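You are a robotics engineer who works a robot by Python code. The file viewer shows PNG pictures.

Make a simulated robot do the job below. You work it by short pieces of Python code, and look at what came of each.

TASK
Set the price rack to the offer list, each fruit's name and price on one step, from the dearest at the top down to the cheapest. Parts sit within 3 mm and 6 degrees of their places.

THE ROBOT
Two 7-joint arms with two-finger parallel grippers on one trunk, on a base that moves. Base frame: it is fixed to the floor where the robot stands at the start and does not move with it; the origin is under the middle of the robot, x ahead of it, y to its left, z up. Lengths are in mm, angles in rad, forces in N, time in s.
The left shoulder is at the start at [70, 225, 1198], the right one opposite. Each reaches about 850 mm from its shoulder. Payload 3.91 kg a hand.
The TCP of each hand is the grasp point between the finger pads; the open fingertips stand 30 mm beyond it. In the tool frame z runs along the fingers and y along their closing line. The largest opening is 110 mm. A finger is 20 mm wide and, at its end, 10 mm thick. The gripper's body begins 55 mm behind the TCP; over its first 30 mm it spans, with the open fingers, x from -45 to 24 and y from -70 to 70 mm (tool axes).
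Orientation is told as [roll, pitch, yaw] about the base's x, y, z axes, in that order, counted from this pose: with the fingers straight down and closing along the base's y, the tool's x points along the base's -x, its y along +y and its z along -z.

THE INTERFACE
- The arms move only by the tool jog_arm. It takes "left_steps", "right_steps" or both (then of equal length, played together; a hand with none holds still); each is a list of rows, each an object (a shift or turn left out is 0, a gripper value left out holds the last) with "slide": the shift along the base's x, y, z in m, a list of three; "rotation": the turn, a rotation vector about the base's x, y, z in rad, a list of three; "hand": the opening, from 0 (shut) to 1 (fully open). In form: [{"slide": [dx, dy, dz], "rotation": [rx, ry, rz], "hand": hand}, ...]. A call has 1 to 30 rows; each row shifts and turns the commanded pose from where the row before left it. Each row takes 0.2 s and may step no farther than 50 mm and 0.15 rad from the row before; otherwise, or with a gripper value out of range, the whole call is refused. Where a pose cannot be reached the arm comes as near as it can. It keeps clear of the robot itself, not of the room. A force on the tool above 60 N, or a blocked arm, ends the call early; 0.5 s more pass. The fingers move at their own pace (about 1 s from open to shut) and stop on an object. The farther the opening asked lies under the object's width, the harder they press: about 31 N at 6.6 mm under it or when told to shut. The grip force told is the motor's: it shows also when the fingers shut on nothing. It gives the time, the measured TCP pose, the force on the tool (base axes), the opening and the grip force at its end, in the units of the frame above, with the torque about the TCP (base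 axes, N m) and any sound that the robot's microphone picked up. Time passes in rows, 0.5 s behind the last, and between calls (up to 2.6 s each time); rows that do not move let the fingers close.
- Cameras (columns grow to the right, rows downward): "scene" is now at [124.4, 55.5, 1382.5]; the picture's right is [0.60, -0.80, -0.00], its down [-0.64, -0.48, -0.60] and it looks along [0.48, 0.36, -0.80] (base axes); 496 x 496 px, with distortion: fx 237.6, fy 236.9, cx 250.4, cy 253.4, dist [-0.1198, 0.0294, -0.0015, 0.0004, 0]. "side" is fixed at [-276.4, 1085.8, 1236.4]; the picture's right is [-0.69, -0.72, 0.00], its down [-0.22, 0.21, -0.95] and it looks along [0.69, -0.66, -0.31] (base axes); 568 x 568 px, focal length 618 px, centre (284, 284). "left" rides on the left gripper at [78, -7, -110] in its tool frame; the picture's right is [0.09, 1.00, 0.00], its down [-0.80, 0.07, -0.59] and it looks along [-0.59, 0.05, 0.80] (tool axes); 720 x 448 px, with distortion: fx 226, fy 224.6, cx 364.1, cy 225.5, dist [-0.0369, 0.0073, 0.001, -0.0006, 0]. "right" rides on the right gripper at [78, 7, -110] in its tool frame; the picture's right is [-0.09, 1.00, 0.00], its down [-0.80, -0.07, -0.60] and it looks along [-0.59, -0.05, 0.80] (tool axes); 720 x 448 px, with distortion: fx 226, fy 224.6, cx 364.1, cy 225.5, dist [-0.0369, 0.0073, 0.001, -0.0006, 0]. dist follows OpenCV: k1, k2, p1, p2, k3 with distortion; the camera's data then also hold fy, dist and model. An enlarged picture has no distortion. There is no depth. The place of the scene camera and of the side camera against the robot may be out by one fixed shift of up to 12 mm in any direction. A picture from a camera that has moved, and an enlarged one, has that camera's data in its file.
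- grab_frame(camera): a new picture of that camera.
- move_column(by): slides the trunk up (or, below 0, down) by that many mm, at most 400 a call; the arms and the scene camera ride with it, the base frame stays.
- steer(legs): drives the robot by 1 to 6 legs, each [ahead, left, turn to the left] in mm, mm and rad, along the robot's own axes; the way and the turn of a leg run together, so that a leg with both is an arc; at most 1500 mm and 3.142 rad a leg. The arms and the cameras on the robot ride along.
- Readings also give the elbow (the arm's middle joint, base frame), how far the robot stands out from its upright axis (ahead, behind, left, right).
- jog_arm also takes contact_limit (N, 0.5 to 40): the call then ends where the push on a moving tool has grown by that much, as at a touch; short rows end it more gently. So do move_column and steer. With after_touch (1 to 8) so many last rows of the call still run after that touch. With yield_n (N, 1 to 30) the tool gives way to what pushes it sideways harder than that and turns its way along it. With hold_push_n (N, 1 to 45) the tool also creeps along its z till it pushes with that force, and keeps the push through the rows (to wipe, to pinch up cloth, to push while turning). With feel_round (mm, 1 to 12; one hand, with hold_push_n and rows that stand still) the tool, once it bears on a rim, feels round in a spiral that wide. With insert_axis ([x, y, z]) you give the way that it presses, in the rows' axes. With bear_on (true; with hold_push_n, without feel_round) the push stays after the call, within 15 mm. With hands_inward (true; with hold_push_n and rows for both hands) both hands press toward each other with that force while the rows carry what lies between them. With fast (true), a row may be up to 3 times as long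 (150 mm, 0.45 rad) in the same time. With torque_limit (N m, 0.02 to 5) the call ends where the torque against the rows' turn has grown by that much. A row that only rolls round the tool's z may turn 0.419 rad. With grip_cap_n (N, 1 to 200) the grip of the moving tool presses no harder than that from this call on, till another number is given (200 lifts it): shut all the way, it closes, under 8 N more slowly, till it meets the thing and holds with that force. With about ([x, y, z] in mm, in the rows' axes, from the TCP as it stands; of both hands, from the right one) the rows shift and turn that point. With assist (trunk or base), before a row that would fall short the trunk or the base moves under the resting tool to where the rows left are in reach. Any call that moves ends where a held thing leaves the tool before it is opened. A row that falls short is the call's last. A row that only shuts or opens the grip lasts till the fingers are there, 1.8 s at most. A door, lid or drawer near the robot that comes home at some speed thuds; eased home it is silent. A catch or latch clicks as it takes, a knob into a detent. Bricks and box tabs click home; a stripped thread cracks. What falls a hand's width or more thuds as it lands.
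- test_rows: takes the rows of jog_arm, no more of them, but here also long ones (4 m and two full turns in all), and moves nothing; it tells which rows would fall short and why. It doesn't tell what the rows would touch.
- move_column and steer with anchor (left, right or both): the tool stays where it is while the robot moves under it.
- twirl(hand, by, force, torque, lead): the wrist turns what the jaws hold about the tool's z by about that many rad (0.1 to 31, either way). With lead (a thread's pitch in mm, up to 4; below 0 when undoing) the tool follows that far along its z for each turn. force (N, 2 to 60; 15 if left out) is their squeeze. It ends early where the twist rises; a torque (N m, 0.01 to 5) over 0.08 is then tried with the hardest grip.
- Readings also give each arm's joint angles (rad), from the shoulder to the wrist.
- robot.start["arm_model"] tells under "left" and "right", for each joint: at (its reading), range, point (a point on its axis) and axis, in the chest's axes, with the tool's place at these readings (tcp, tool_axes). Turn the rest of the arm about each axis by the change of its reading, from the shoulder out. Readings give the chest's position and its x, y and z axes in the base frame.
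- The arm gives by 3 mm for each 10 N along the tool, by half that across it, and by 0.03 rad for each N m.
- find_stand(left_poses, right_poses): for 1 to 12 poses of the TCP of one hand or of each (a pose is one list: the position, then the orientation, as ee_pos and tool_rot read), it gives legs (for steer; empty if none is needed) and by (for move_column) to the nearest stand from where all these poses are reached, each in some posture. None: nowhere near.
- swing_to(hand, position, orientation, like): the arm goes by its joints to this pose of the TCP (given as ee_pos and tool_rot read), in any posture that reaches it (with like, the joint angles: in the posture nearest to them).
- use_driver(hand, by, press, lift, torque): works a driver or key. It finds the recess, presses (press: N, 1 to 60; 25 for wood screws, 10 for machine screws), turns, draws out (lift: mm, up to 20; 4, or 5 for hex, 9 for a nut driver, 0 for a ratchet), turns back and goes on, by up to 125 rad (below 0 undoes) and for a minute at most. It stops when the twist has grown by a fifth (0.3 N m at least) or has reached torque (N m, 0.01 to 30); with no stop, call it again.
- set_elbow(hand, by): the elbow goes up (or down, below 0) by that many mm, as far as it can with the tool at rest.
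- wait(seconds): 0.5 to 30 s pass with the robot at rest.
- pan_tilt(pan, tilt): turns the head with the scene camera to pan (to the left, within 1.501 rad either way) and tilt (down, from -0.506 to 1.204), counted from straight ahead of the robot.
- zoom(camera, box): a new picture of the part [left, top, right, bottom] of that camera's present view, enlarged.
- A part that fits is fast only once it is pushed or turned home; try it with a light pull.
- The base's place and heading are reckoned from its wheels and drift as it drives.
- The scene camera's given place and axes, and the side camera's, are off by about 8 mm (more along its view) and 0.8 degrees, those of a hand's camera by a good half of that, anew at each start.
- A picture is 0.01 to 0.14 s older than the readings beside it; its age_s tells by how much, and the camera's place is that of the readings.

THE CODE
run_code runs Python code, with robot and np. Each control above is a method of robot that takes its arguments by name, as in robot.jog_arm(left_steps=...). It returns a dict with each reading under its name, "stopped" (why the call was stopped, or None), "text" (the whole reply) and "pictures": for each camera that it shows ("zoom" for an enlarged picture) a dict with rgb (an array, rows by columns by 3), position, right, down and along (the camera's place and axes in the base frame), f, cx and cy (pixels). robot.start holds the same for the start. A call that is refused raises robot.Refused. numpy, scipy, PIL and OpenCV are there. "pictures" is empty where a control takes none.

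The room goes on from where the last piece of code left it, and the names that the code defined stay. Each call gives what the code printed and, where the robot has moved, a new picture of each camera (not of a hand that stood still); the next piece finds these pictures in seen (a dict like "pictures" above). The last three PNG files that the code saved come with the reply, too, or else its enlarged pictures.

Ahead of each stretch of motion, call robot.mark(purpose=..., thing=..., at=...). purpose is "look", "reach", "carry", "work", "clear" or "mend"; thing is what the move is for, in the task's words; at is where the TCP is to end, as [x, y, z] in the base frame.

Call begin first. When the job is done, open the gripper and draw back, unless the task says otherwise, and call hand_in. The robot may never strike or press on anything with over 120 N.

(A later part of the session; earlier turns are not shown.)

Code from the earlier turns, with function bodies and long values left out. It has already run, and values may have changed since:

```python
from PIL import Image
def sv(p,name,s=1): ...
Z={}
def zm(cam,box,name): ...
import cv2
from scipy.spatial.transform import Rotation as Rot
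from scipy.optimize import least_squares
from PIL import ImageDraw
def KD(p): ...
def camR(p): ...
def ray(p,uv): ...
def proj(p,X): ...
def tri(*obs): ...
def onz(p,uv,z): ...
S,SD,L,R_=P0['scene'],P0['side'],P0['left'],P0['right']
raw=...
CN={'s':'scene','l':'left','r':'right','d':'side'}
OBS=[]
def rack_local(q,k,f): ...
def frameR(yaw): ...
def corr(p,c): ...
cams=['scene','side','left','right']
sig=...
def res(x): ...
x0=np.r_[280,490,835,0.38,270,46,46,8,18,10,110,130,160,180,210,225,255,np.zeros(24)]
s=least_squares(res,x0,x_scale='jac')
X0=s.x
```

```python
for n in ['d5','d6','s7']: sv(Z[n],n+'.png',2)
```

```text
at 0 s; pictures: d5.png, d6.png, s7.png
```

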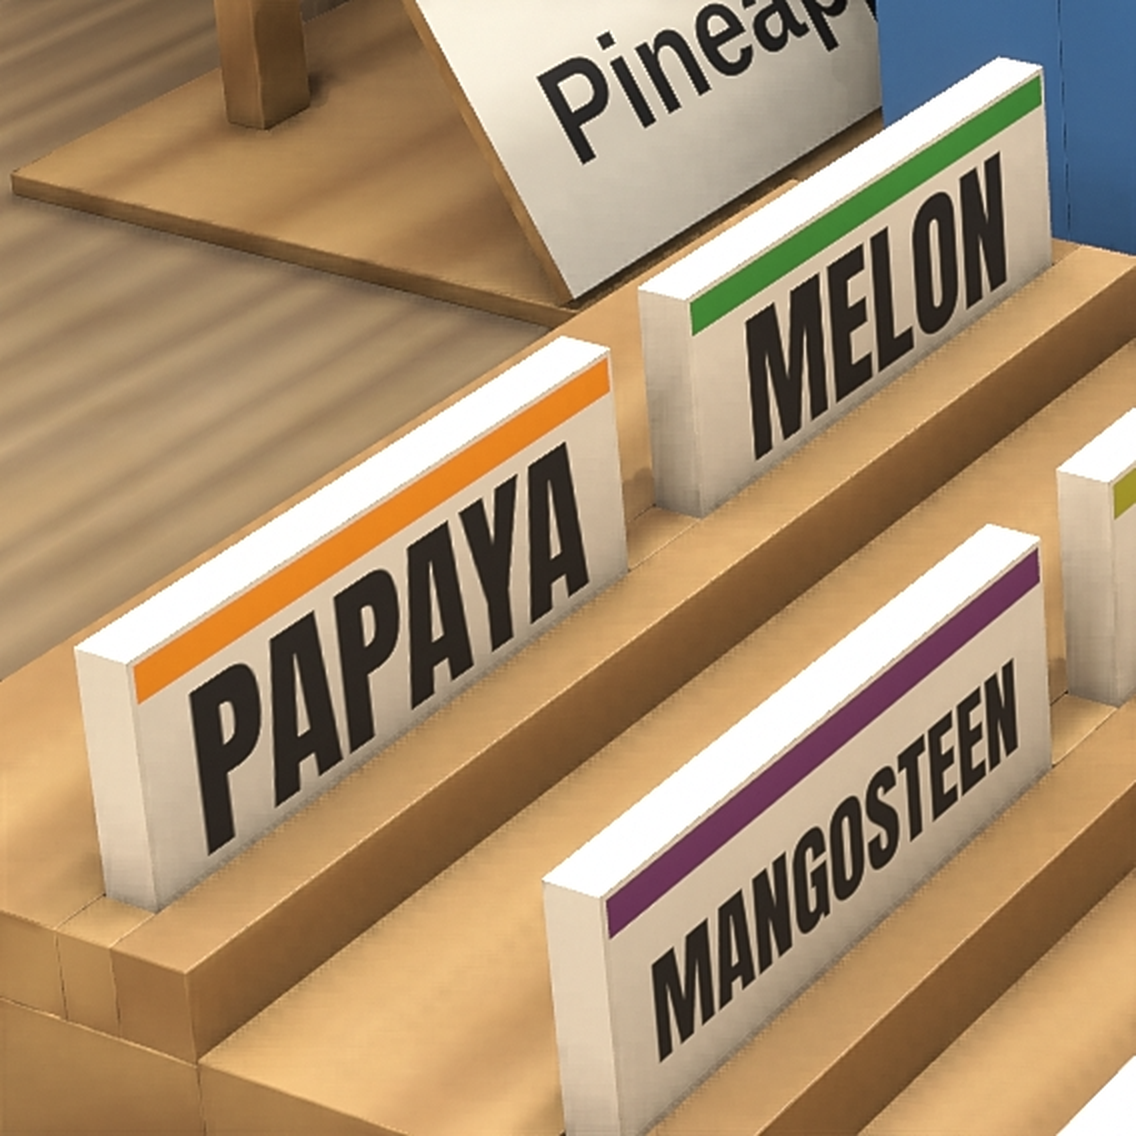

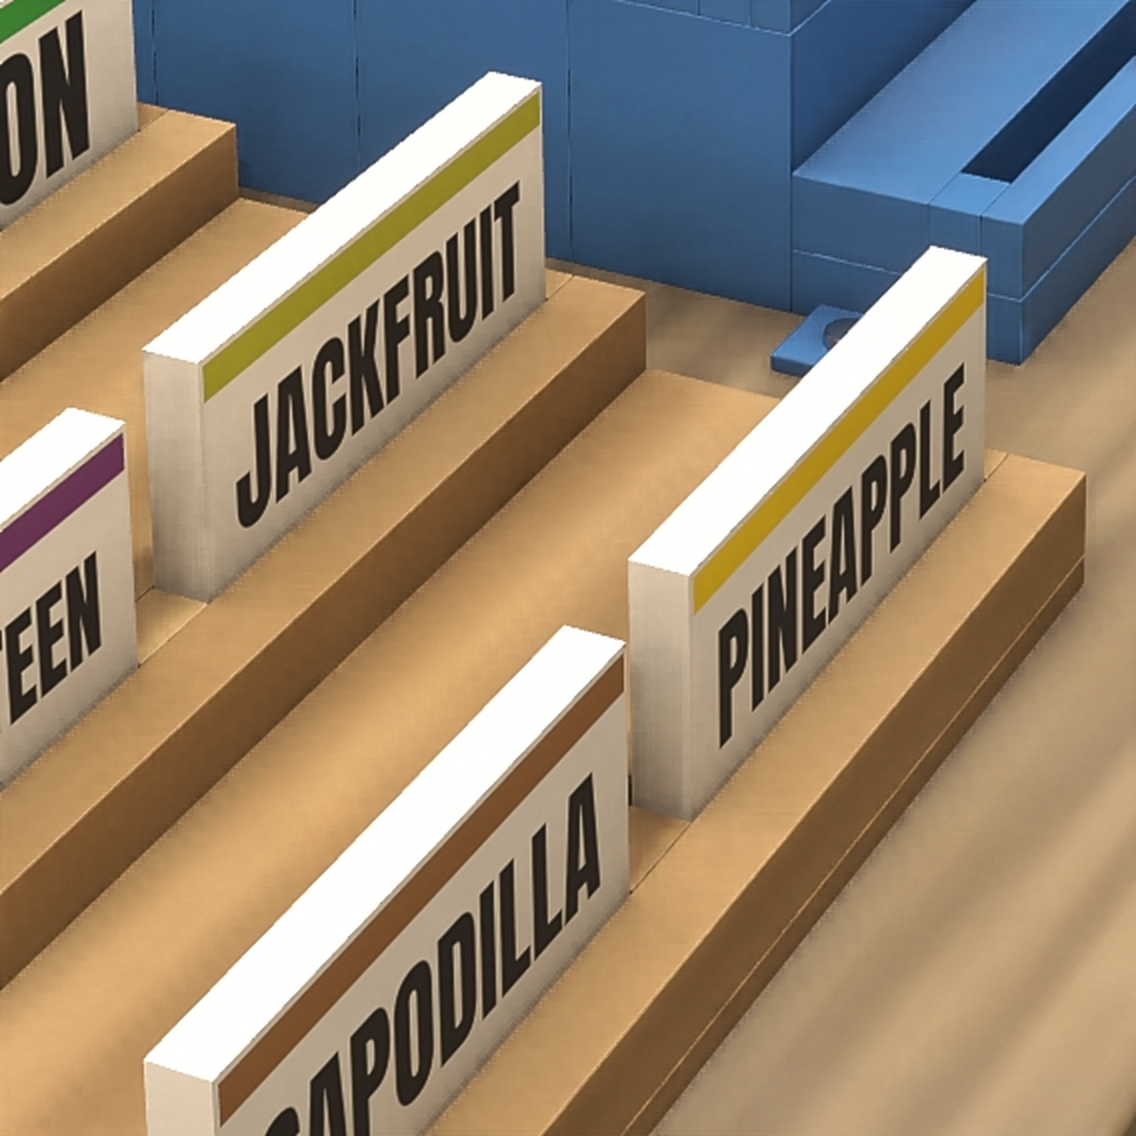

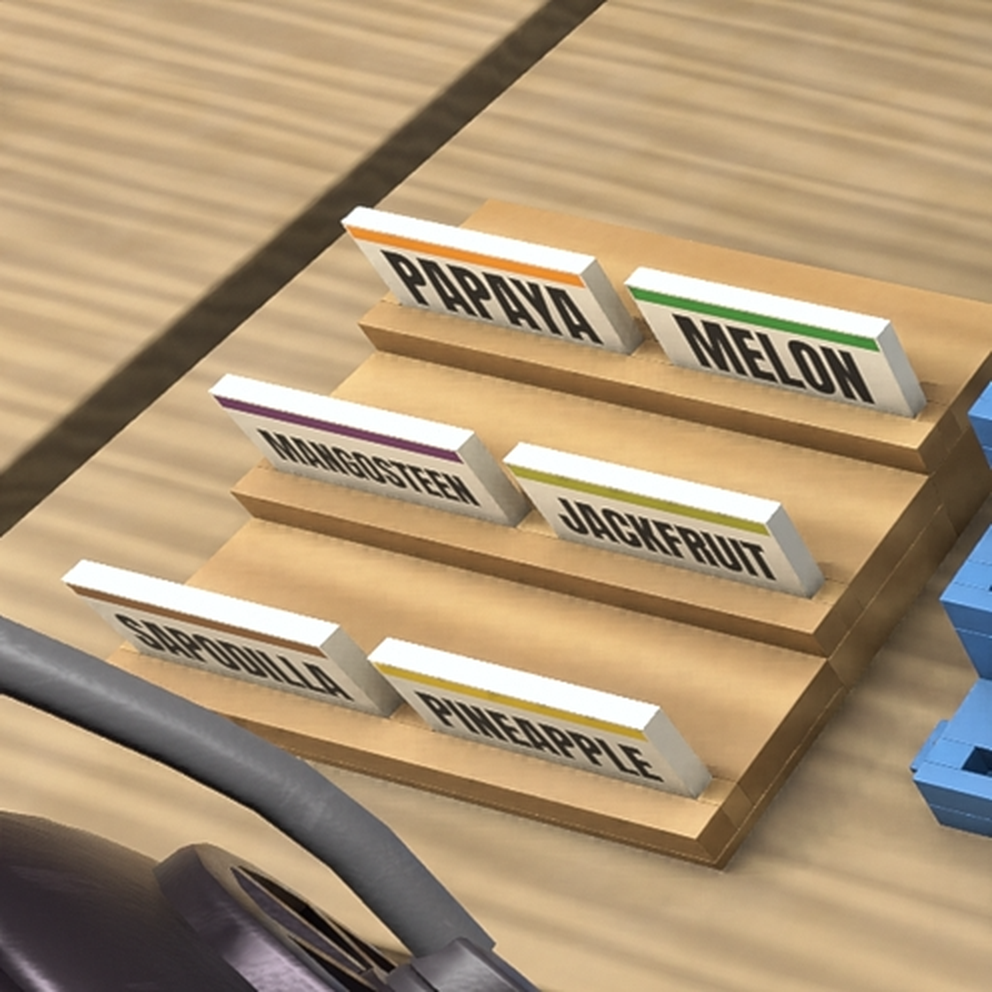

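```python
rawT={
's5':"D 2 0 bl 289 95 br 416 121 fr 413 150 fl 282 122;D 2 1 bl 489 139 br 619 165 fr 617 195 fl 483 166;D 2 2 bl 694 182 br 829 210 fr 828 240 fl 690 211;D 1 0 bl 223 366 br 359 396 fr 354 429 fl 215 398;D 1 1 bl 435 415 br 573 446 fr 571 479 fl 429 447;D 1 2 bl 652 466 br 795 498 fr 794 532 fl 648 499;D 0 0 bl 151 670 br 294 705 fr 288 743 fl 142 706;D 0 1 bl 374 727 br 522 764 fr 519 803 fl 367 764;D 0 2 bl 605 787 br 758 824 fr 756 865 fl 600 825",
's6':"D 2 3 bl 243 72 br 375 99 fr 374 128 fl 239 100;D 2 4 bl 450 116 br 587 144 fr 588 174 fl 448 145;D 2 5 bl 664 162 br 805 190 fr 809 221 fl 665 192;D 1 3 bl 214 349 br 355 381 fr 355 415 fl 211 382;D 1 4 bl 436 401 br 581 434 fr 582 468 fl 434 435;D 1 5 bl 664 454 br 814 487 fr 818 523 fl 664 489;D 0 3 bl 184 664 br 333 702 fr 333 741 fl 180 702;D 0 4 bl 419 725 br 574 764 fr 577 805 fl 417 764;D 0 5 bl 662 787 br 823 827 fr 828 869 fl 663 828",
'r3':"D 0 0 fl 826 120 bl 833 161 br 704 228 fr 695 187;D 0 1 fl 626 226 bl 636 264 br 518 326 fr 506 289;D 0 2 fl 442 323 bl 454 359 br 344 418 fr 331 383;D 1 0 fl 903 442 bl 909 477 br 789 530 fr 781 497;D 1 1 fl 716 528 bl 725 560 br 615 610 fr 605 579;D 1 2 fl 544 608 bl 554 638 br 452 685 fr 441 656;D 2 0 fl 967 714 bl 971 743 br 861 785 fr 853 757;D 2 1 fl 793 784 br 697 851 fr 688 825",
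'r4':"D 0 3 fl 833 138 bl 847 172 br 742 227 fr 727 194;D 0 4 fl 670 224 bl 686 256 br 587 308 fr 571 278;D 0 5 fl 518 306 bl 535 336 br 443 385 fr 425 357;D 1 3 fl 947 411 bl 960 440 br 862 485 fr 848 458;D 1 4 fl 793 484 bl 807 511 br 715 553 fr 700 528;D 1 5 fl 648 552 bl 663 577 br 577 617 fr 561 593;D 2 2 fl 1201 583 bl 1211 609 br 1112 649 fr 1101 624;D 2 3 fl 1045 647 bl 1057 671 br 963 708 fr 952 685;D 2 4 fl 898 708 bl 912 730 br 824 765 fr 810 743;D 2 5 fl 761 764 bl 775 785 br 692 818 fr 678 798",
'd4':"D 0 0 bl 688 688 fl 734 694 fr 778 647 br 735 642;D 0 1 bl 759 614 fl 802 620 fr 842 578 br 801 574;D 0 5 bl 986 379 fl 1025 384 fr 1056 352 br 1019 349;D 1 0 bl 320 571 fl 364 577 fr 415 535 br 372 530;D 1 1 bl 402 505 fl 444 511 fr 491 473 br 450 468;D 1 5 bl 674 290 fl 712 295 fr 746 265 br 710 261;D 2 2 bl 149 346 fl 187 351 fr 237 319 br 199 314;D 2 5 bl 372 204 fl 408 208 fr 450 180 br 415 177",
'l4':"N 0 1 fr 201 150 br 205 201 bl 645 39;N 1 1 fr 254 524 br 259 564 bl 654 438 fl 655 395;N 1 0 fr 730 371 br 729 415 bl 1176 271 fl 1187 223;N 2 1 fr 298 830 br 302 863 bl 661 762 fl 661 729;N 2 0 fr 730 709 br 729 744 bl 1132 631 fl 1140 593",
'd5':"N 2 0 bl 75 648 fl 127 663 fr 610 349 br 563 336;N 2 1 bl 639 288 fl 687 299 fr 1043 67 br 1001 57;N 1 0 bl 542 879 fl 602 898 fr 1040 537 br 988 523",
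'd6':"N 1 1 bl 143 349 fl 198 363 fr 541 83 br 492 71;N 0 1 bl 629 559 fl 690 575 fr 987 259 br 932 246;N 0 0 bl 144 1060 fl 214 1082 fr 626 642 br 565 625",
's7':"N 2 0 bl 358 207 fl 341 222 fr 582 275 br 596 257;N 2 1 bl 638 267 fl 624 284 fr 877 338 br 890 320;N 1 0 bl 226 374 fl 209 392 fr 457 450 br 473 431;N 1 1 bl 519 443 fl 503 462 fr 767 524 br 780 503;N 0 0 bl 82 560 fl 62 580 fr 321 647 br 339 624;N 0 1 bl 387 638 fl 368 659 fr 644 730 br 659 706"}
OT=[]
for n,t in rawT.items():
    for e in t.split(';'):
        w=e.split()
        for i in range(3,len(w),3): OT.append((n,w[0],int(w[1]),int(w[2]),w[i],float(w[i+1])/2,float(w[i+2])/2))
# tray params: x,y,z (top centre of tile 0,0), yaw, pitch a, pitch b, rise, w, t
def tile_pt(t,r,c,f=None):
    l=np.array([c*t[4],r*t[5],r*t[6]])
    if f: l=l+[t[7]/2*(1 if f[1]=='r' else -1),t[8]/2*(1 if f[0]=='b' else -1),0]
    return frameR(t[3])@l+t[:3]
def res2(x):
    q=x[:17]; C={c:x[17+6*i:23+6*i] for i,c in enumerate(cams)}; T={'D':x[41:50],'N':x[50:59]}
    out=[res(x[:41])]
    for n in rawT:
        o=[e for e in OT if e[0]==n]
        X=np.array([tile_pt(T[e[1]],e[2],e[3],e[4]) for e in o])
        out.append((proj(corr(Z[n],C[CN[n[0]]]),X)-np.array([e[5:] for e in o])).ravel()/0.7)
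    return np.concatenate(out)
x0=np.r_[X0,410,170,870,.36,50,70,15,35,10, 170,760,870,.36,125,70,15,108,10]
s=least_squares(res2,x0,x_scale='jac'); X1=s.x
print(X1[:17],X1[3]);print(X1[41:50],X1[44]);print(X1[50:],X1[53]); c=X1[17:41].reshape(4,6);print(np.c_[c[:,:3],np.degrees(c[:,3:])]); print(np.sqrt(np.mean(s.fun**2)), np.abs(s.fun).max())
i=0
for n in list(raw)+['prior']+list(rawT):
    m=24 if n=='prior' else 2*len([e for e in OBS+OT if e[0]==n]); f=s.fun[i:i+m].reshape(-1,2); i+=m
    print(n,f.mean(0),f.std(0), Z[n]['f'] if n in Z else '')
```

```text
[263.84 523.33 834.87   0.36 308.98  47.76  45.13   8.77  19.05  14.38 124.9  148.11 184.83 208.05 244.84 259.99 296.73] 0.3626769975877839
[381.05 156.91 868.99   0.36  55.91  84.85  15.19  35.92  10.27] 0.3623928061642111
[152.71 759.23 868.92   0.36 129.89  84.8   15.32 110.03  10.09] 0.3628344931642
[[-11.4   -6.65  13.65  -0.5    0.77  -0.21]
 [ -2.76  -0.9   -7.01  -0.13   0.06   0.2 ]
 [ -1.47   0.03  -2.18  -0.55  -0.11   0.24]
 [ -0.98  -0.1    1.96   0.     0.35  -0.32]]
0.7860874957228825 3.668722350327812
s1 [0.1  0.21] [0.83 0.66] 1381.8
s2 [-0.29 -0.1 ] [0.7 0.6] 1429.8
s3 [0.05 0.01] [0.81 0.63] 1415.5
s4 [0.19 0.06] [0.76 0.66] 1456.0
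l1 [0.1  0.03] [0.88 1.09] 775.8
l2 [-0.18 -0.06] [1.12 1.08] 799.8
r1 [-0.02  0.01] [0.89 0.88] 750.5
r2 [ 0.03 -0.04] [1.1 0.6] 754.8
d1 [ 0.32 -0.13] [1.16 0.6 ] 2924.8
d2 [-0.63  0.18] [1.56 0.74] 2924.8
d3 [-0.26 -0.11] [1.22 0.53] 2507.0
prior [ 0.01 -0.38] [0.95 0.72] 
s5 [-0.16 -0.07] [0.63 0.57] 1138.7
s6 [ 0.1  -0.04] [0.92 0.5 ] 1091.0
r3 [-0.12  0.19] [0.47 0.62] 644.4
r4 [ 0.05 -0.09] [0.56 0.46] 660.9
d4 [0.13 0.04] [0.67 0.61] 2699.8
l4 [0.11 0.04] [0.69 0.53] 624.8
d5 [0.22 0.12] [0.74 0.47] 2193.6
d6 [-0.03  0.01] [0.41 0.34] 2339.9
s7 [ 0.12 -0.2 ] [0.81 0.46] 917.5
at 0 s; pictures: none, as the robot has not moved
```

```python
CC={c:X1[17+6*i:23+6*i].copy() for i,c in enumerate(cams)}
def cz(n): return corr(Z[n],CC[CN[n[0]]])
O=X1[:3].copy(); YAW=X1[3]
def toL(X): return (np.array(X)-O)@frameR(YAW)
def toW(l): return np.array(l)@frameR(YAW).T+O
def onpl(p,uv,ax,val):
    o,v=ray(p,uv); ol=toL(o); vl=v@frameR(YAW); return ol+vl*(val-ol[ax])/vl[ax]
h=lambda u,v:(u/2,v/2)
print('rack slot bottom',onpl(cz('d3'),h(527,929),0,0),'table',onpl(cz('d3'),h(526,998),0,0), onpl(cz('d1'),h(333,585),0,0))
print('digit00 top',toL(tile_pt(X1[41:50],0,0)),'base',onpl(cz('d4'),h(725,876),0,366.2))
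print('tray corner',[onpl(cz('d4'),h(*u),0,356) for u in [(778,903),(774,972),(773,993)]])
print('name20',toL(tile_pt(X1[50:],2,0)),onpl(cz('d5'),h(157,911),0,-315),[onpl(cz('d5'),h(*u),0,-325) for u in [(187,973),(197,1064)]])
zt=-28
print('table edge',[onpl(corr(S,CC['scene']),u,2,zt) for u in [(120,282),(250,331),(420,371)]])
print('sign',onpl(cz('d5'),h(572,300),2,zt+4), toL(tri((cz('c') if 0 else corr(SD,CC['side']),(49,222)),(corr(S,CC['scene']),(178,120)))[0]),toL(tri((corr(SD,CC['side']),(164,193)),(corr(S,CC['scene']),(268,130)))[0]))
print('robot',toL([0,0,0]))
TD=[[toL(tile_pt(X1[41:50],r,c)) for c in range(6)] for r in range(3)]
TN=[[toL(tile_pt(X1[50:],r,c)) for c in range(2)] for r in range(3)]
def slotL(k,j): return np.array([(X1[9+2*j]+X1[10+2*j])/2,(X1[7]+X1[8])/2+k*X1[5],k*X1[6]])
def pose(l,yaw): return [float(v) for v in toW(l)]+[0,0,float(yaw)]
up=np.array([0,0,1.])
Lp=[TN[0][0]+10*up,TN[2][0]+10*up,TN[0][1]+10*up,slotL(0,0)+55*up,slotL(4,0)+55*up,slotL(4,0)+100*up]
Rp=[TD[0][0]+10*up,TD[0][5]+10*up,TD[2][5]+10*up,slotL(0,1)+55*up,slotL(4,1)+55*up,slotL(4,1)+100*up,slotL(4,3)+100*up]
for yl in (YAW+np.pi/2,YAW-np.pi/2):
    print('left only',yl,robot.find_stand(left_poses=[pose(l,yl) for l in Lp[:5]+Rp])['text'])
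    for yr in (YAW+np.pi/2,YAW-np.pi/2):
        print(round(yl,2),round(yr,2),robot.find_stand(left_poses=[pose(l,yl) for l in Lp],right_poses=[pose(l,yr) for l in Rp])['text'])
```

```text
rack slot bottom [ -0.    -0.04 -15.7 ] table [  0.     0.01 -29.25] [  0.   191.47 164.62]
digit00 top [384.18 -20.42  34.12] base [366.2  -25.53  -7.86]
tray corner [array([356.  , -40.07,  -8.33]), array([356.  , -40.11, -24.28]), array([356.  , -40.17, -29.15])]
name20 [-260.    149.4    64.69] [-315.    144.91   22.55] [array([-325.  ,  129.5 ,   22.67]), array([-325.  ,  129.83,    6.98])]
table edge [array([-57.68, -79.95, -28.  ]), array([ 329.14, -106.55,  -28.  ]), array([ 740.88, -100.62,  -28.  ])]
sign [-55.06 283.98 -24.  ] [-57.74 400.63 207.71] [236.9  406.75 206.95]
robot [ 395.69 -432.35 -834.87]
left only 1.9334733243826805 legs: [[150.0, 75.0, 0.0], [0.0, 0.0, -0.262]]
by: 100.0
1.93 1.93 legs: [[75.0, 225.0, 0.0], [0.0, 0.0, 0.262]]
by: 0.0
1.93 -1.21 legs: [[75.0, 225.0, 0.0], [0.0, 0.0, 0.262]]
by: 0.0
left only -1.2081193292071126 legs: [[150.0, 75.0, 0.0], [0.0, 0.0, -0.262]]
by: 100.0
-1.21 1.93 legs: [[75.0, 225.0, 0.0], [0.0, 0.0, 0.262]]
by: 0.0
-1.21 -1.21 legs: [[75.0, 225.0, 0.0], [0.0, 0.0, 0.262]]
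by: 0.0
at 0 s; pictures: scene, side
```

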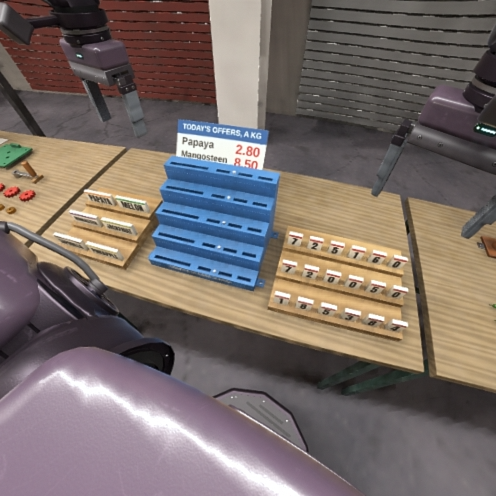

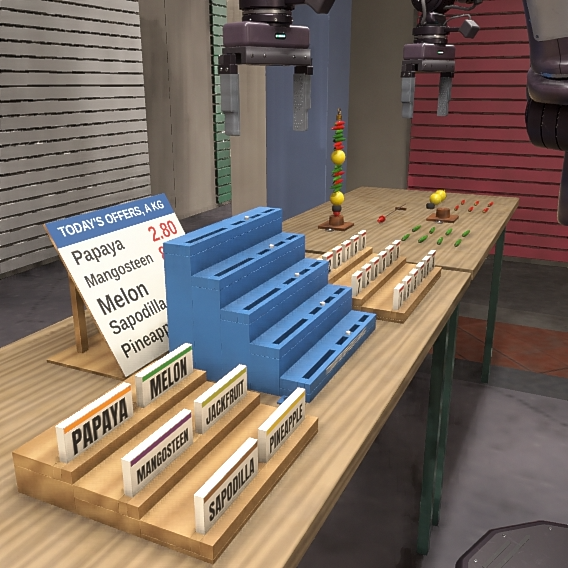

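```python
AM=robot.start['arm_model']
def fk(hand,q,full=False):
    m=AM[hand]; Rm=np.eye(3); t=np.zeros(3); pts=[];axs=[]
    for i in range(7):
        p=np.array(m['point'][i]); a=np.array(m['axis'][i]); a=a/np.linalg.norm(a)
        pts.append(Rm@p+t); axs.append(Rm@a)
        r=cv2.Rodrigues(a*(q[i]-m['at'][i]))[0]
        t=t+Rm@(p-r@p); Rm=Rm@r
    P=Rm@np.array(m['tcp'])+t; A=Rm@np.array(m['tool_axes']).T
    return (P,A,np.array(pts),np.array(axs)) if full else (P,A)
R0=np.diag([-1.,1,-1])
def toolR(rpy): return Rot.from_euler('xyz',rpy).as_matrix()@R0
def ik(hand,P,A,q0,it=60):
    rg=np.array(AM[hand]['range']); q=np.array(q0,float); mid=rg.mean(1); hw=(rg[:,1]-rg[:,0])/2
    for _ in range(it):
        p,a,pts,axs=fk(hand,q,True)
        e=np.r_[(P-p)/300,cv2.Rodrigues(A@a.T)[0].ravel()]
        J=np.r_[np.cross(axs,p-pts).T/300,axs.T]
        Ji=J.T@np.linalg.inv(J@J.T+1e-3*np.eye(6))
        u=(q-mid)/hw
        dq=Ji@e+(np.eye(7)-np.linalg.pinv(J)@J)@(-0.3*u**5)
        q=np.clip(q+dq*min(1,0.3/max(np.abs(dq).max(),1e-9)),rg[:,0],rg[:,1])
    return q,np.linalg.norm(e[:3])*300,np.minimum(q-rg[:,0],rg[:,1]-q).min(),pts[3]
def evalstand(a,b,dz,hand,sgn,pts,verbose=False):
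    q=np.array(AM[hand]['at']); p0,_=fk(hand,q); out=[]
    first=True
    for l in pts:
        P=np.array([l[1]-b,-(l[0]-a),l[2]+O[2]-1197.6-dz])
        if first:
            for s_ in np.linspace(0,1,12): q=ik(hand,p0+(P-p0)*s_,toolR([0,0,sgn*np.pi/2*s_]),q,10)[0]
            first=False
        q,e,mg,el=ik(hand,P,toolR([0,0,sgn*np.pi/2]),q); out.append((e,mg))
        if verbose: print(l,q,round(e,1),round(mg,2),el)
    out=np.array(out); return round(out[:,0].max(),1),round(out[:,1].min(),2)
for a,b,dz in [(170,-400,0),(170,-400,100),(170,-360,100),(170,-360,0),(170,-360,180),(220,-380,100)]:
    print(a,b,dz,[(hd,sg,evalstand(a,b,dz,hd,sg,pp)) for hd,pp in (('left',Lp),('right',Rp)) for sg in (1,-1)])
for hd,pp in (('left',Lp),('right',Rp)):
    for sg in (1,-1): print(hd,sg); evalstand(170,-380,100,hd,sg,pp,True)
```

```text
170 -400 0 [('left', 1, (np.float64(164.7), np.float64(0.0))), ('left', -1, (np.float64(159.1), np.float64(0.0))), ('right', 1, (np.float64(535.0), np.float64(0.0))), ('right', -1, (np.float64(25.2), np.float64(0.0)))]
170 -400 100 [('left', 1, (np.float64(218.2), np.float64(0.0))), ('left', -1, (np.float64(151.8), np.float64(0.0))), ('right', 1, (np.float64(584.5), np.float64(0.0))), ('right', -1, (np.float64(0.0), np.float64(0.0)))]
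170 -360 100 [('left', 1, (np.float64(51.3), np.float64(0.0))), ('left', -1, (np.float64(111.3), np.float64(0.0))), ('right', 1, (np.float64(560.9), np.float64(0.0))), ('right', -1, (np.float64(0.0), np.float64(0.0)))]
170 -360 0 [('left', 1, (np.float64(455.1), np.float64(0.0))), ('left', -1, (np.float64(118.3), np.float64(0.0))), ('right', 1, (np.float64(535.7), np.float64(0.0))), ('right', -1, (np.float64(0.1), np.float64(0.02)))]
170 -360 180 [('left', 1, (np.float64(17.6), np.float64(0.0))), ('left', -1, (np.float64(199.6), np.float64(0.0))), ('right', 1, (np.float64(604.1), np.float64(0.0))), ('right', -1, (np.float64(0.0), np.float64(0.0)))]
220 -380 100 [('left', 1, (np.float64(45.9), np.float64(0.0))), ('left', -1, (np.float64(97.4), np.float64(0.0))), ('right', 1, (np.float64(539.8), np.float64(0.0))), ('right', -1, (np.float64(0.0), np.float64(0.07)))]
left 1
[-259.98  -20.21   44.05] [-0.    1.21 -0.22  1.72 -1.41 -0.39  3.  ] 0.1 0.0 [  86.24  501.35 -109.65]
[-260.    149.4    74.69] [ 0.5   0.15  0.59  1.26 -0.73 -1.82  1.69] 0.0 0.19 [ 224.74  277.54 -248.69]
[-130.09  -20.19   44.05] [-0.25  0.06  0.12  2.04  0.35 -1.82  1.12] 0.0 0.18 [  13.83  242.09 -294.42]
[69.64 13.91 55.  ] [ 0.01  0.15 -0.53  1.91  0.46 -1.87  1.67] 0.0 0.13 [  86.14  257.02 -297.08]
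[ 69.64 204.94 235.53] [ 0.75 -0.08 -0.31  1.38  0.3  -2.01  1.6 ] 24.7 0.0 [ 283.59  193.43 -204.98]
[ 69.64 204.94 280.53] [ 0.83 -0.09 -0.3   1.39  0.27 -2.01  1.62] 42.4 0.0 [ 299.74  190.63 -186.03]
left -1
[-259.98  -20.21   44.05] [-0.92  2.07  0.08  1.84 -0.64  0.08  0.57] 0.0 0.23 [193.28 485.5   72.56]
[-260.    149.4    74.69] [-1.15  2.47  0.3   1.29 -0.59  0.51  0.71] 42.7 0.0 [292.32 403.83  81.61]
[-130.09  -20.19   44.05] [-1.11  2.33  0.31  2.03 -0.62 -0.05  0.98] 0.0 0.04 [264.1  435.23  78.9 ]
[69.64 13.91 55.  ] [-1.15  2.57  0.75  1.94 -0.79 -0.01  1.48] 112.2 0.0 [308.83 374.27  93.81]
[ 69.64 204.94 235.53] [-1.11  2.57  0.85  1.36 -1.05  0.57  1.13] 130.7 0.0 [304.32 373.1  106.5 ]
[ 69.64 204.94 280.53] [-1.02  2.57  0.86  1.35 -1.11  0.65  1.1 ] 128.0 0.0 [294.87 372.98 125.77]
right 1
[384.18 -20.42  44.12] [ 2.42 -0.4  -2.57  2.25  0.27  0.33 -3.  ] 295.8 0.0 [ 258.54 -100.66  193.45]
[663.74 -20.5   44.12] [ 2.48 -0.4  -2.57  2.51  0.35  0.27 -3.  ] 519.8 0.0 [ 246.2  -100.69  204.97]
[663.79 149.21  74.49] [ 2.55 -0.4  -2.57  2.51  0.21  0.41 -3.  ] 570.7 0.0 [ 230.92 -100.71  217.44]
[166.47  13.91  55.  ] [ 2.38 -0.4  -2.57  1.71  0.46  0.63 -3.  ] 228.7 0.0 [ 266.47 -100.65  185.23]
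[166.47 204.94 235.53] [ 2.47 -0.4  -2.57  1.28  1.02  1.09 -3.  ] 334.1 0.0 [ 249.17 -100.68  202.33]
[166.47 204.94 280.53] [ 2.52 -0.4  -2.57  1.28  1.06  1.12 -3.  ] 320.6 0.0 [ 237.57 -100.7   212.23]
[278.36 204.94 280.53] [ 2.79 -0.4  -2.57  1.71  0.93  1.04 -3.  ] 374.9 0.0 [ 173.92 -100.78  250.57]
right -1
[384.18 -20.42  44.12] [ 1.33  0.94 -1.85  2.   -1.19 -0.32 -2.13] 0.0 0.27 [ 251.43 -458.96  -51.43]
[663.74 -20.5   44.12] [ 1.05  1.48 -1.53  1.64 -1.1  -0.08 -3.  ] 0.0 0.0 [ 107.52 -524.51  -23.07]
[663.79 149.21  74.49] [ 1.64  0.88 -2.26  1.   -1.04  0.36 -2.94] 0.0 0.06 [ 269.36 -449.45    0.48]
[166.47  13.91  55.  ] [ 1.5   0.16 -1.97  1.63 -1.16 -0.09 -1.67] 0.0 0.3 [ 364.36 -256.57  -28.97]
[166.47 204.94 235.53] [ 1.92 -0.13 -2.22  0.94 -1.2   0.68 -2.05] 0.0 0.27 [ 348.   -171.69   89.65]
[166.47 204.94 280.53] [ 2.03 -0.16 -2.28  0.95 -1.18  0.81 -2.04] 0.0 0.25 [ 335.54 -166.22  119.38]
[278.36 204.94 280.53] [ 2.07  0.17 -2.23  1.19 -1.22  0.66 -2.17] 0.0 0.24 [ 334.55 -262.6   131.56]
at 0 s; pictures: none, as the robot has not moved
```

```python
rng=np.random.default_rng(0)
def chestP(l,a,b,dz): return np.array([l[1]-b,-(l[0]-a),l[2]+O[2]-1197.6-dz])
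def track(hand,sgn,pts,q,a,b,dz,verbose=False):
    out=[];A=toolR([0,0,sgn*np.pi/2]);prev=None
    for l in pts:
        P=chestP(l,a,b,dz)
        if prev is not None:
            for s_ in (.25,.5,.75): q=ik(hand,prev+(P-prev)*s_,A,q,5)[0]
        prev=P
        q,e,mg,el=ik(hand,P,A,q,30); out.append((e,mg))
        if verbose: print(l,q,round(e,1),round(mg,2),el)
    out=np.array(out); return float(round(out[:,0].max(),1)),float(round(out[:,1].min(),2))
best={}
for hd,pp in (('left',Lp),('right',Rp)):
    rg=np.array(AM[hd]['range'])
    for sg in (1,-1):
        sol=[]
        for i in range(30):
            q,e,mg,el=ik(hd,chestP(pp[-1],200,-380,120),toolR([0,0,sg*np.pi/2]),rng.uniform(rg[:,0],rg[:,1]),80)
            if e<0.5 and all(np.abs(q-z).max()>0.4 for z in sol): sol.append(q)
        for q in sol: print(hd,sg,q,track(hd,sg,pp[::-1],q,200,-380,120))
        best[hd,sg]=sol
r=robot.test_rows(left_steps=[{'slide':[-.1,.2,-.2],'rotation':[0,0,1.93]}]);print(r['text'])
r=robot.test_rows(left_steps=[{'slide':[-.1,.2,-.2],'rotation':[0,0,-1.21]}]);print(r)
```

```text
left 1 [ 2.02  0.25 -2.21  1.23 -1.23  0.59 -2.2 ] (0.0, 0.07)
left -1 [ 1.99  0.26 -2.15  1.21 -1.28  0.54  0.9 ] (0.0, 0.18)
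right 1 [ 1.98  0.11 -2.15  1.13 -1.27  0.59  0.98] (0.0, 0.15)
right -1 [ 2.01  0.1  -2.21  1.15 -1.21  0.63 -2.12] (0.0, 0.08)
every row is in reach
{'stopped': None, 'text': 'every row is in reach', 'every row is in reach': '', 'pictures': {}}
at 0 s; pictures: scene, side
```

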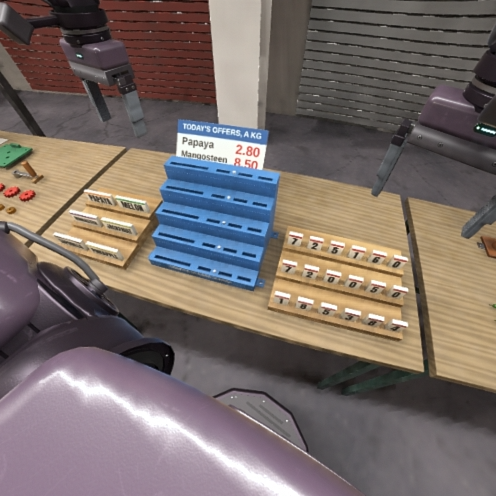

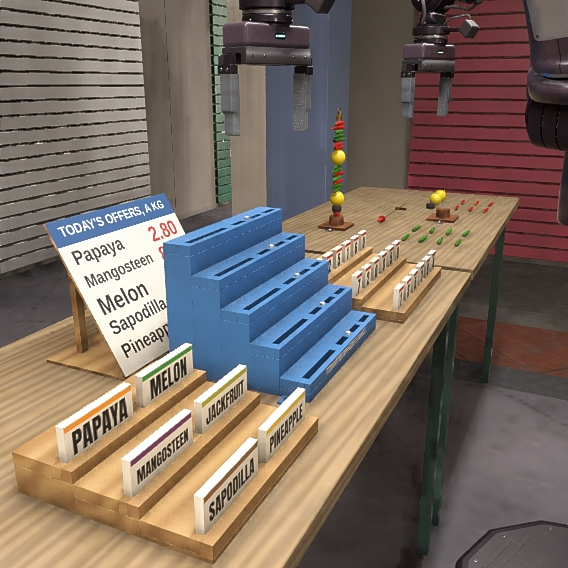

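```python
Sc=corr(S,CC['scene'])
print(onpl(Sc,(42,136),2,-29),[onpl(Sc,(25,38),2,z) for z in (200,300,400,450)])
zm('scene',[0,0,160,160],'a')
for a,b,dz in [(200,-370,60),(200,-370,120),(200,-370,180),(200,-400,120)]:
    print(a,b,dz,track('left',-1,Lp[::-1],best['left',-1][0],a,b,dz),track('right',1,Rp[::-1],best['right',1][0],a,b,dz),track('right',-1,Rp[::-1],best['right',-1][0],a,b,dz))
track('left',-1,Lp[::-1],best['left',-1][0],200,-370,120,True);track('right',1,Rp[::-1],best['right',1][0],200,-370,120,True)
print(toW([200,-370,0]))
```

```text
[-1041.04   566.54   -29.  ] [array([-1950.49,  1474.78,   200.  ]), array([-1268.47,   957.84,   300.  ]), array([-586.45,  440.9 ,  400.  ]), array([-245.44,  182.43,  450.  ])]
200 -370 60 (0.0, 0.17) (0.0, 0.15) (0.0, 0.11)
200 -370 120 (0.0, 0.19) (0.0, 0.19) (0.0, 0.07)
200 -370 180 (0.0, 0.21) (0.0, 0.2) (0.0, 0.06)
200 -400 120 (0.0, 0.17) (0.0, 0.06) (0.0, 0.07)
[ 69.64 204.94 280.53] [ 2.    0.29 -2.14  1.27 -1.28  0.52  0.94] 0.0 0.19 [335.71 292.94 114.42]
[ 69.64 204.94 235.53] [ 1.89  0.31 -2.09  1.26 -1.26  0.42  0.93] 0.0 0.2 [345.67 298.15  82.55]
[69.64 13.91 55.  ] [ 1.35  0.64 -1.88  1.85 -1.19 -0.28  1.18] 0.0 0.28 [311.3  386.59 -58.19]
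[-130.09  -20.19   44.05] [ 1.    1.28 -1.54  1.92 -1.13 -0.32  0.57] 0.0 0.34 [155.49 504.16 -54.86]
[-260.    149.4    74.69] [ 1.33  0.95 -1.7   1.03 -1.22  0.05  0.09] 0.0 0.25 [250.3  455.66 -46.06]
[-259.98  -20.21   44.05] [ 0.85  1.46 -1.39  1.7  -1.05 -0.14  0.2 ] 0.0 0.42 [109.46 518.31 -30.94]
[278.36 204.94 280.53] [ 1.99  0.14 -2.14  1.19 -1.26  0.57  1.02] 0.0 0.21 [ 343.63 -254.22  113.49]
[166.47 204.94 280.53] [ 1.95 -0.21 -2.2   0.89 -1.24  0.74  1.1 ] 0.0 0.19 [ 339.53 -149.02   98.43]
[166.47 204.94 235.53] [ 1.83 -0.2  -2.14  0.86 -1.26  0.6   1.07] 0.0 0.2 [ 349.96 -152.32   66.29]
[166.47  13.91  55.  ] [ 1.4   0.07 -1.93  1.53 -1.2  -0.15  1.46] 0.0 0.27 [ 361.6  -230.73  -57.54]
[663.79 149.21  74.49] [ 1.35  0.95 -1.73  1.04 -1.21  0.06  0.1 ] 0.0 0.25 [ 250.77 -460.87  -44.73]
[663.74 -20.5   44.12] [ 0.86  1.46 -1.4   1.7  -1.05 -0.14  0.2 ] 0.0 0.41 [ 108.96 -523.46  -32.14]
[384.18 -20.42  44.12] [ 1.22  0.85 -1.79  1.97 -1.2  -0.39  1.06] 0.0 0.26 [ 264.11 -440.66  -77.03]
[-11.13 205.08 834.87]
at 0 s; pictures: a.png
```

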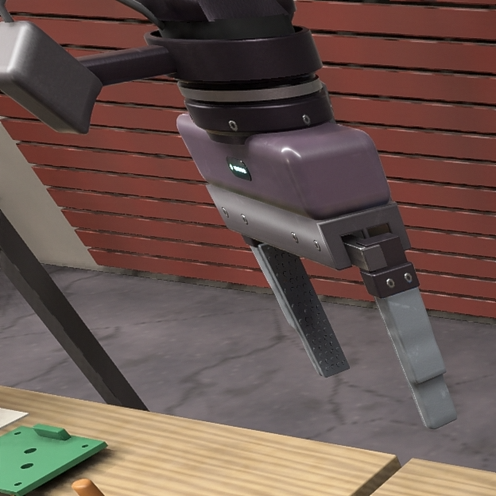

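```python
robot.mark(purpose='reach',thing='Mangosteen name tile',at=[float(v) for v in toW(TN[1][0]+10*up)])
r=robot.move_column(by=140); print(r['stopped'])
r=robot.steer(legs=[[22,204,0.363]]); print(r['stopped'])
r=robot.pan_tilt(pan=0.0,tilt=1.0); print(r['text']); LAST=r
```

```text
None
None
clock: 6.1
left_ee_pos: [130.7, 811.1, 1340.2]
left_tool_rot: [-0.004, 0.003, 0.348]
left_ft_force: [-0.4, -0.4, -0.2]
left_torque: [0.03, -0.01, -0.01]
left_finger_gap: 109.8
left_gripper_force: 0.0
left_joint angles: [0.084, 2.519, -0.229, 1.588, -1.463, 0.942, 1.484]
left_elbow: [-89.8, 600.0, 1577.9]
right_ee_pos: [395.7, 369.5, 1339.0]
right_tool_rot: [-0.002, 0.003, 0.351]
right_ft_force: [0.5, -0.3, -0.1]
right_torque: [0.0, -0.01, 0.0]
right_finger_gap: 109.9
right_gripper_force: 0.1
right_joint angles: [2.803, -0.04, -2.325, 1.581, -0.684, 1.22, -3.002]
right_elbow: [225.1, 73.0, 1615.9]
trunk travel left (down, up): [-832.0, 108.0]
robot x, y, heading: [-13.6, 198.4, 0.35]
stands out: [489.0, 265.0, 598.0, 286.0]
chest position: [-9.6, 200.3, 1338.3]
chest axes: [[0.939, 0.344, -0.003], [-0.344, 0.939, -0.0023], [0.002, 0.0032, 1.0]]
head pan, tilt: [0.002, 1.0]
at 6 s; pictures: scene, right, left, side
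```

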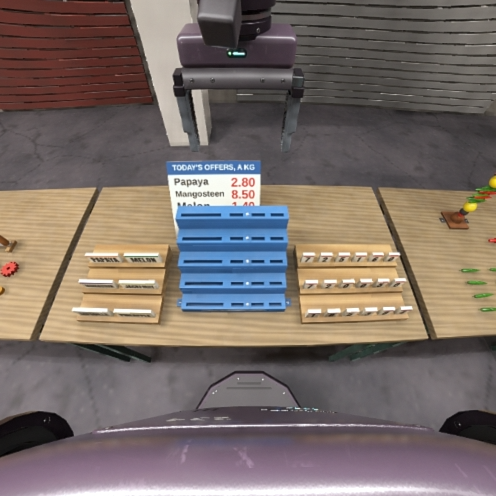

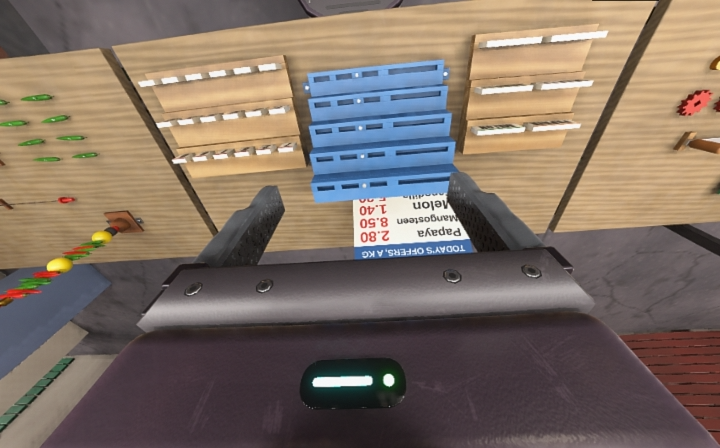

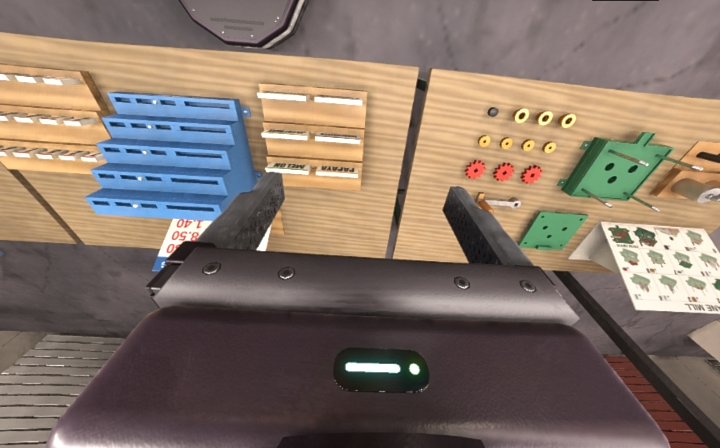

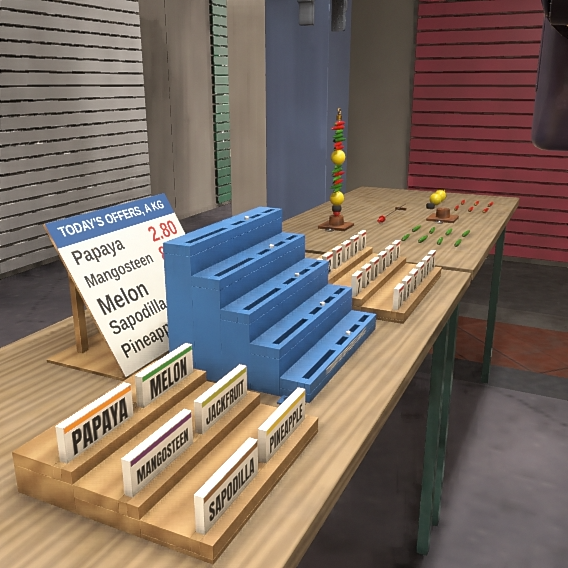

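```python
from scipy.ndimage import map_coordinates, gaussian_filter1d
M0=np.r_[X1[5:17],TD[0][0],X1[45:50],TN[0][0],X1[54:59]]
RID=[('S',k,j) for k in range(5) for j in range(4)]+[('D',r,c) for r in range(3) for c in range(6)]+[('N',r,c) for r in range(3) for c in range(2)]
def rects(m):
    o=[]
    for t,i,j in RID:
        if t=='S': o.append([m[4+2*j],m[5+2*j],m[2]+i*m[0],m[3]+i*m[0],i*m[1]])
        else:
            g=m[12:20] if t=='D' else m[20:28]; a=g[0]+j*g[3]; b=g[1]+i*g[4]
            o.append([a-g[6]/2,a+g[6]/2,b-g[7]/2,b+g[7]/2,g[2]+i*g[5]])
    return np.array(o)
M=M0.copy(); GONE=set(); FILLED=set()
def boxes():
    B=[[0,309,k*M[0],(k+1)*M[0],-29,k*M[1]] for k in range(5)]
    for id_,r in zip(RID,rects(M)):
        if id_ in FILLED: B.append([*r[:4],r[4],r[4]+42])
        elif id_[0]!='S' and id_ not in GONE: B.append([*r[:4],r[4]-42,r[4]])
    return np.array(B)
def visible(c,X):
    B=boxes(); lo=B[:,[0,2,4]]; hi=B[:,[1,3,5]]
    X=X+[0,0,0.3]; d=c-X; d[np.abs(d)<1e-9]=1e-9
    t1=(lo[None]-X[:,None])/d[:,None]; t2=(hi[None]-X[:,None])/d[:,None]
    tn=np.minimum(t1,t2).max(2); tf=np.maximum(t1,t2).min(2)
    return ~((tn<tf)&(tf>0)&(tn<1)).any(1)
def camL(p,c,Wd):
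    Rm=camR(p); pos=np.array(p['position'])+Rm.T@c[:3]; R2=cv2.Rodrigues(np.array(c[3:6]))[0].T@Rm
    F=frameR(Wd[3]); return (pos-Wd[:3])@F, R2@F
def prj(p,cl,X):
    Y=(X-cl[0])@cl[1].T; return Y[:,:2]/Y[:,2:]*p['f']+[p['cx']-PH,p['cy']-PH]
PH=0.5
def rpts(Rr,idx,sa,sb):
    r=Rr[idx]; return np.c_[r[:,0]+sa*(r[:,1]-r[:,0]),r[:,2]+sb*(r[:,3]-r[:,2]),r[:,4]]
def edges(p,cl,rad=4,thr=6):
    Rr=rects(M); rows=[]
    for n,id_ in enumerate(RID):
        if id_ in GONE or id_ in FILLED: continue
        na=9 if Rr[n,1]-Rr[n,0]>60 else 4
        for s_ in np.linspace(.14,.86,na): rows+=[(n,s_,0,0,-1),(n,s_,1,0,1)]
        for s_ in (.3,.5,.7): rows+=[(n,0,s_,-1,0),(n,1,s_,1,0)]
    rows=np.array(rows); idx=rows[:,0].astype(int); X=rpts(Rr,idx,rows[:,1],rows[:,2]); N=np.c_[rows[:,3:5],np.zeros(len(X))]
    T=np.c_[-N[:,1],N[:,0],N[:,2]]
    u=prj(p,cl,X); t=prj(p,cl,X+T)-u; t/=np.linalg.norm(t,axis=1)[:,None]; n=np.c_[-t[:,1],t[:,0]]
    n*=np.sign(((prj(p,cl,X+N)-u)*n).sum(1))[:,None]
    H,W_=p['rgb'].shape[:2]; mg=rad+4
    ok=(((X-cl[0])@cl[1][2])>30)&(u[:,0]>mg)&(u[:,0]<W_-mg)&(u[:,1]>mg)&(u[:,1]<H-mg)&visible(cl[0],X+2*N)&visible(cl[0],X-2*N)
    idx,rows,u,t,n=idx[ok],rows[ok],u[ok],t[ok],n[ok]
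    im=p['rgb'].astype(float)[:,:,2]
    ss=np.arange(-rad-1,rad+1.01,.25); pr=0
    for w in (-2,-1,0,1,2):
        q=u[:,None]+ss[None,:,None]*n[:,None]+w*t[:,None]
        pr=pr+map_coordinates(im,[q[...,1],q[...,0]],order=1)/5
    g=gaussian_filter1d(pr,2.5,axis=1,order=1)*4*np.where(idx<20,1,-1)[:,None]
    k=g[:,4:-4].argmax(1)+4; ar=np.arange(len(k)); a_,b_,c_=g[ar,k-1],g[ar,k],g[ar,k+1]
    ok=(b_>thr)&(b_>a_)&(b_>=c_)
    d=ss[k]+.25*.5*(a_-c_)/np.where(ok,a_-2*b_+c_,1)
    return dict(idx=idx[ok],sa=rows[ok,1],sb=rows[ok,2],n=n[ok],uv=(u+d[:,None]*n)[ok])
def eres(p,cl,E,Rr,bias=(0,0)):
    return ((prj(p,cl,rpts(Rr,E['idx'],E['sa'],E['sb']))-E['uv'])*E['n']).sum(1)+np.where(E['idx']<20,bias[0],bias[1])
def overlay(p,cl,name,s=2,extra=()):
    im=Image.fromarray(p['rgb']).resize((p['rgb'].shape[1]*s,p['rgb'].shape[0]*s),Image.LANCZOS); d=ImageDraw.Draw(im)
    for id_,r in zip(RID,rects(M)):
        if id_ in GONE: continue
        z=r[4]+(42 if id_ in FILLED else 0)
        X=np.array([[r[0],r[2],z],[r[1],r[2],z],[r[1],r[3],z],[r[0],r[3],z],[r[0],r[2],z]])
        if (((X-cl[0])@cl[1][2])<20).any(): continue
        d.line([tuple(v) for v in (prj(p,cl,X)+.5)*s-.5],fill=(255,0,255))
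    for X in extra: d.line([tuple(v) for v in (prj(p,cl,np.array(X))+.5)*s-.5],fill=(0,255,0))
    im.save(name)
W0=np.r_[O,YAW]; W1=W0.copy()
for n,c,b in [('s10','scene',[170,200,295,320]),('s11','scene',[292,225,417,345]),('s12','scene',[62,228,177,338]),('r10','right',[290,50,470,205]),('r11','right',[125,45,320,180]),('r12','right',[440,15,640,150]),('l10','left',[75,85,265,222]),('l11','left',[230,75,400,195])]: zm(c,b,n)
for n in ['s10','r10','l10']: overlay(Z[n],camL(Z[n],CC[CN[n[0]]],W1),'o'+n+'.png')
```

```text
at 6 s; pictures: os10.png, or10.png, ol10.png
```

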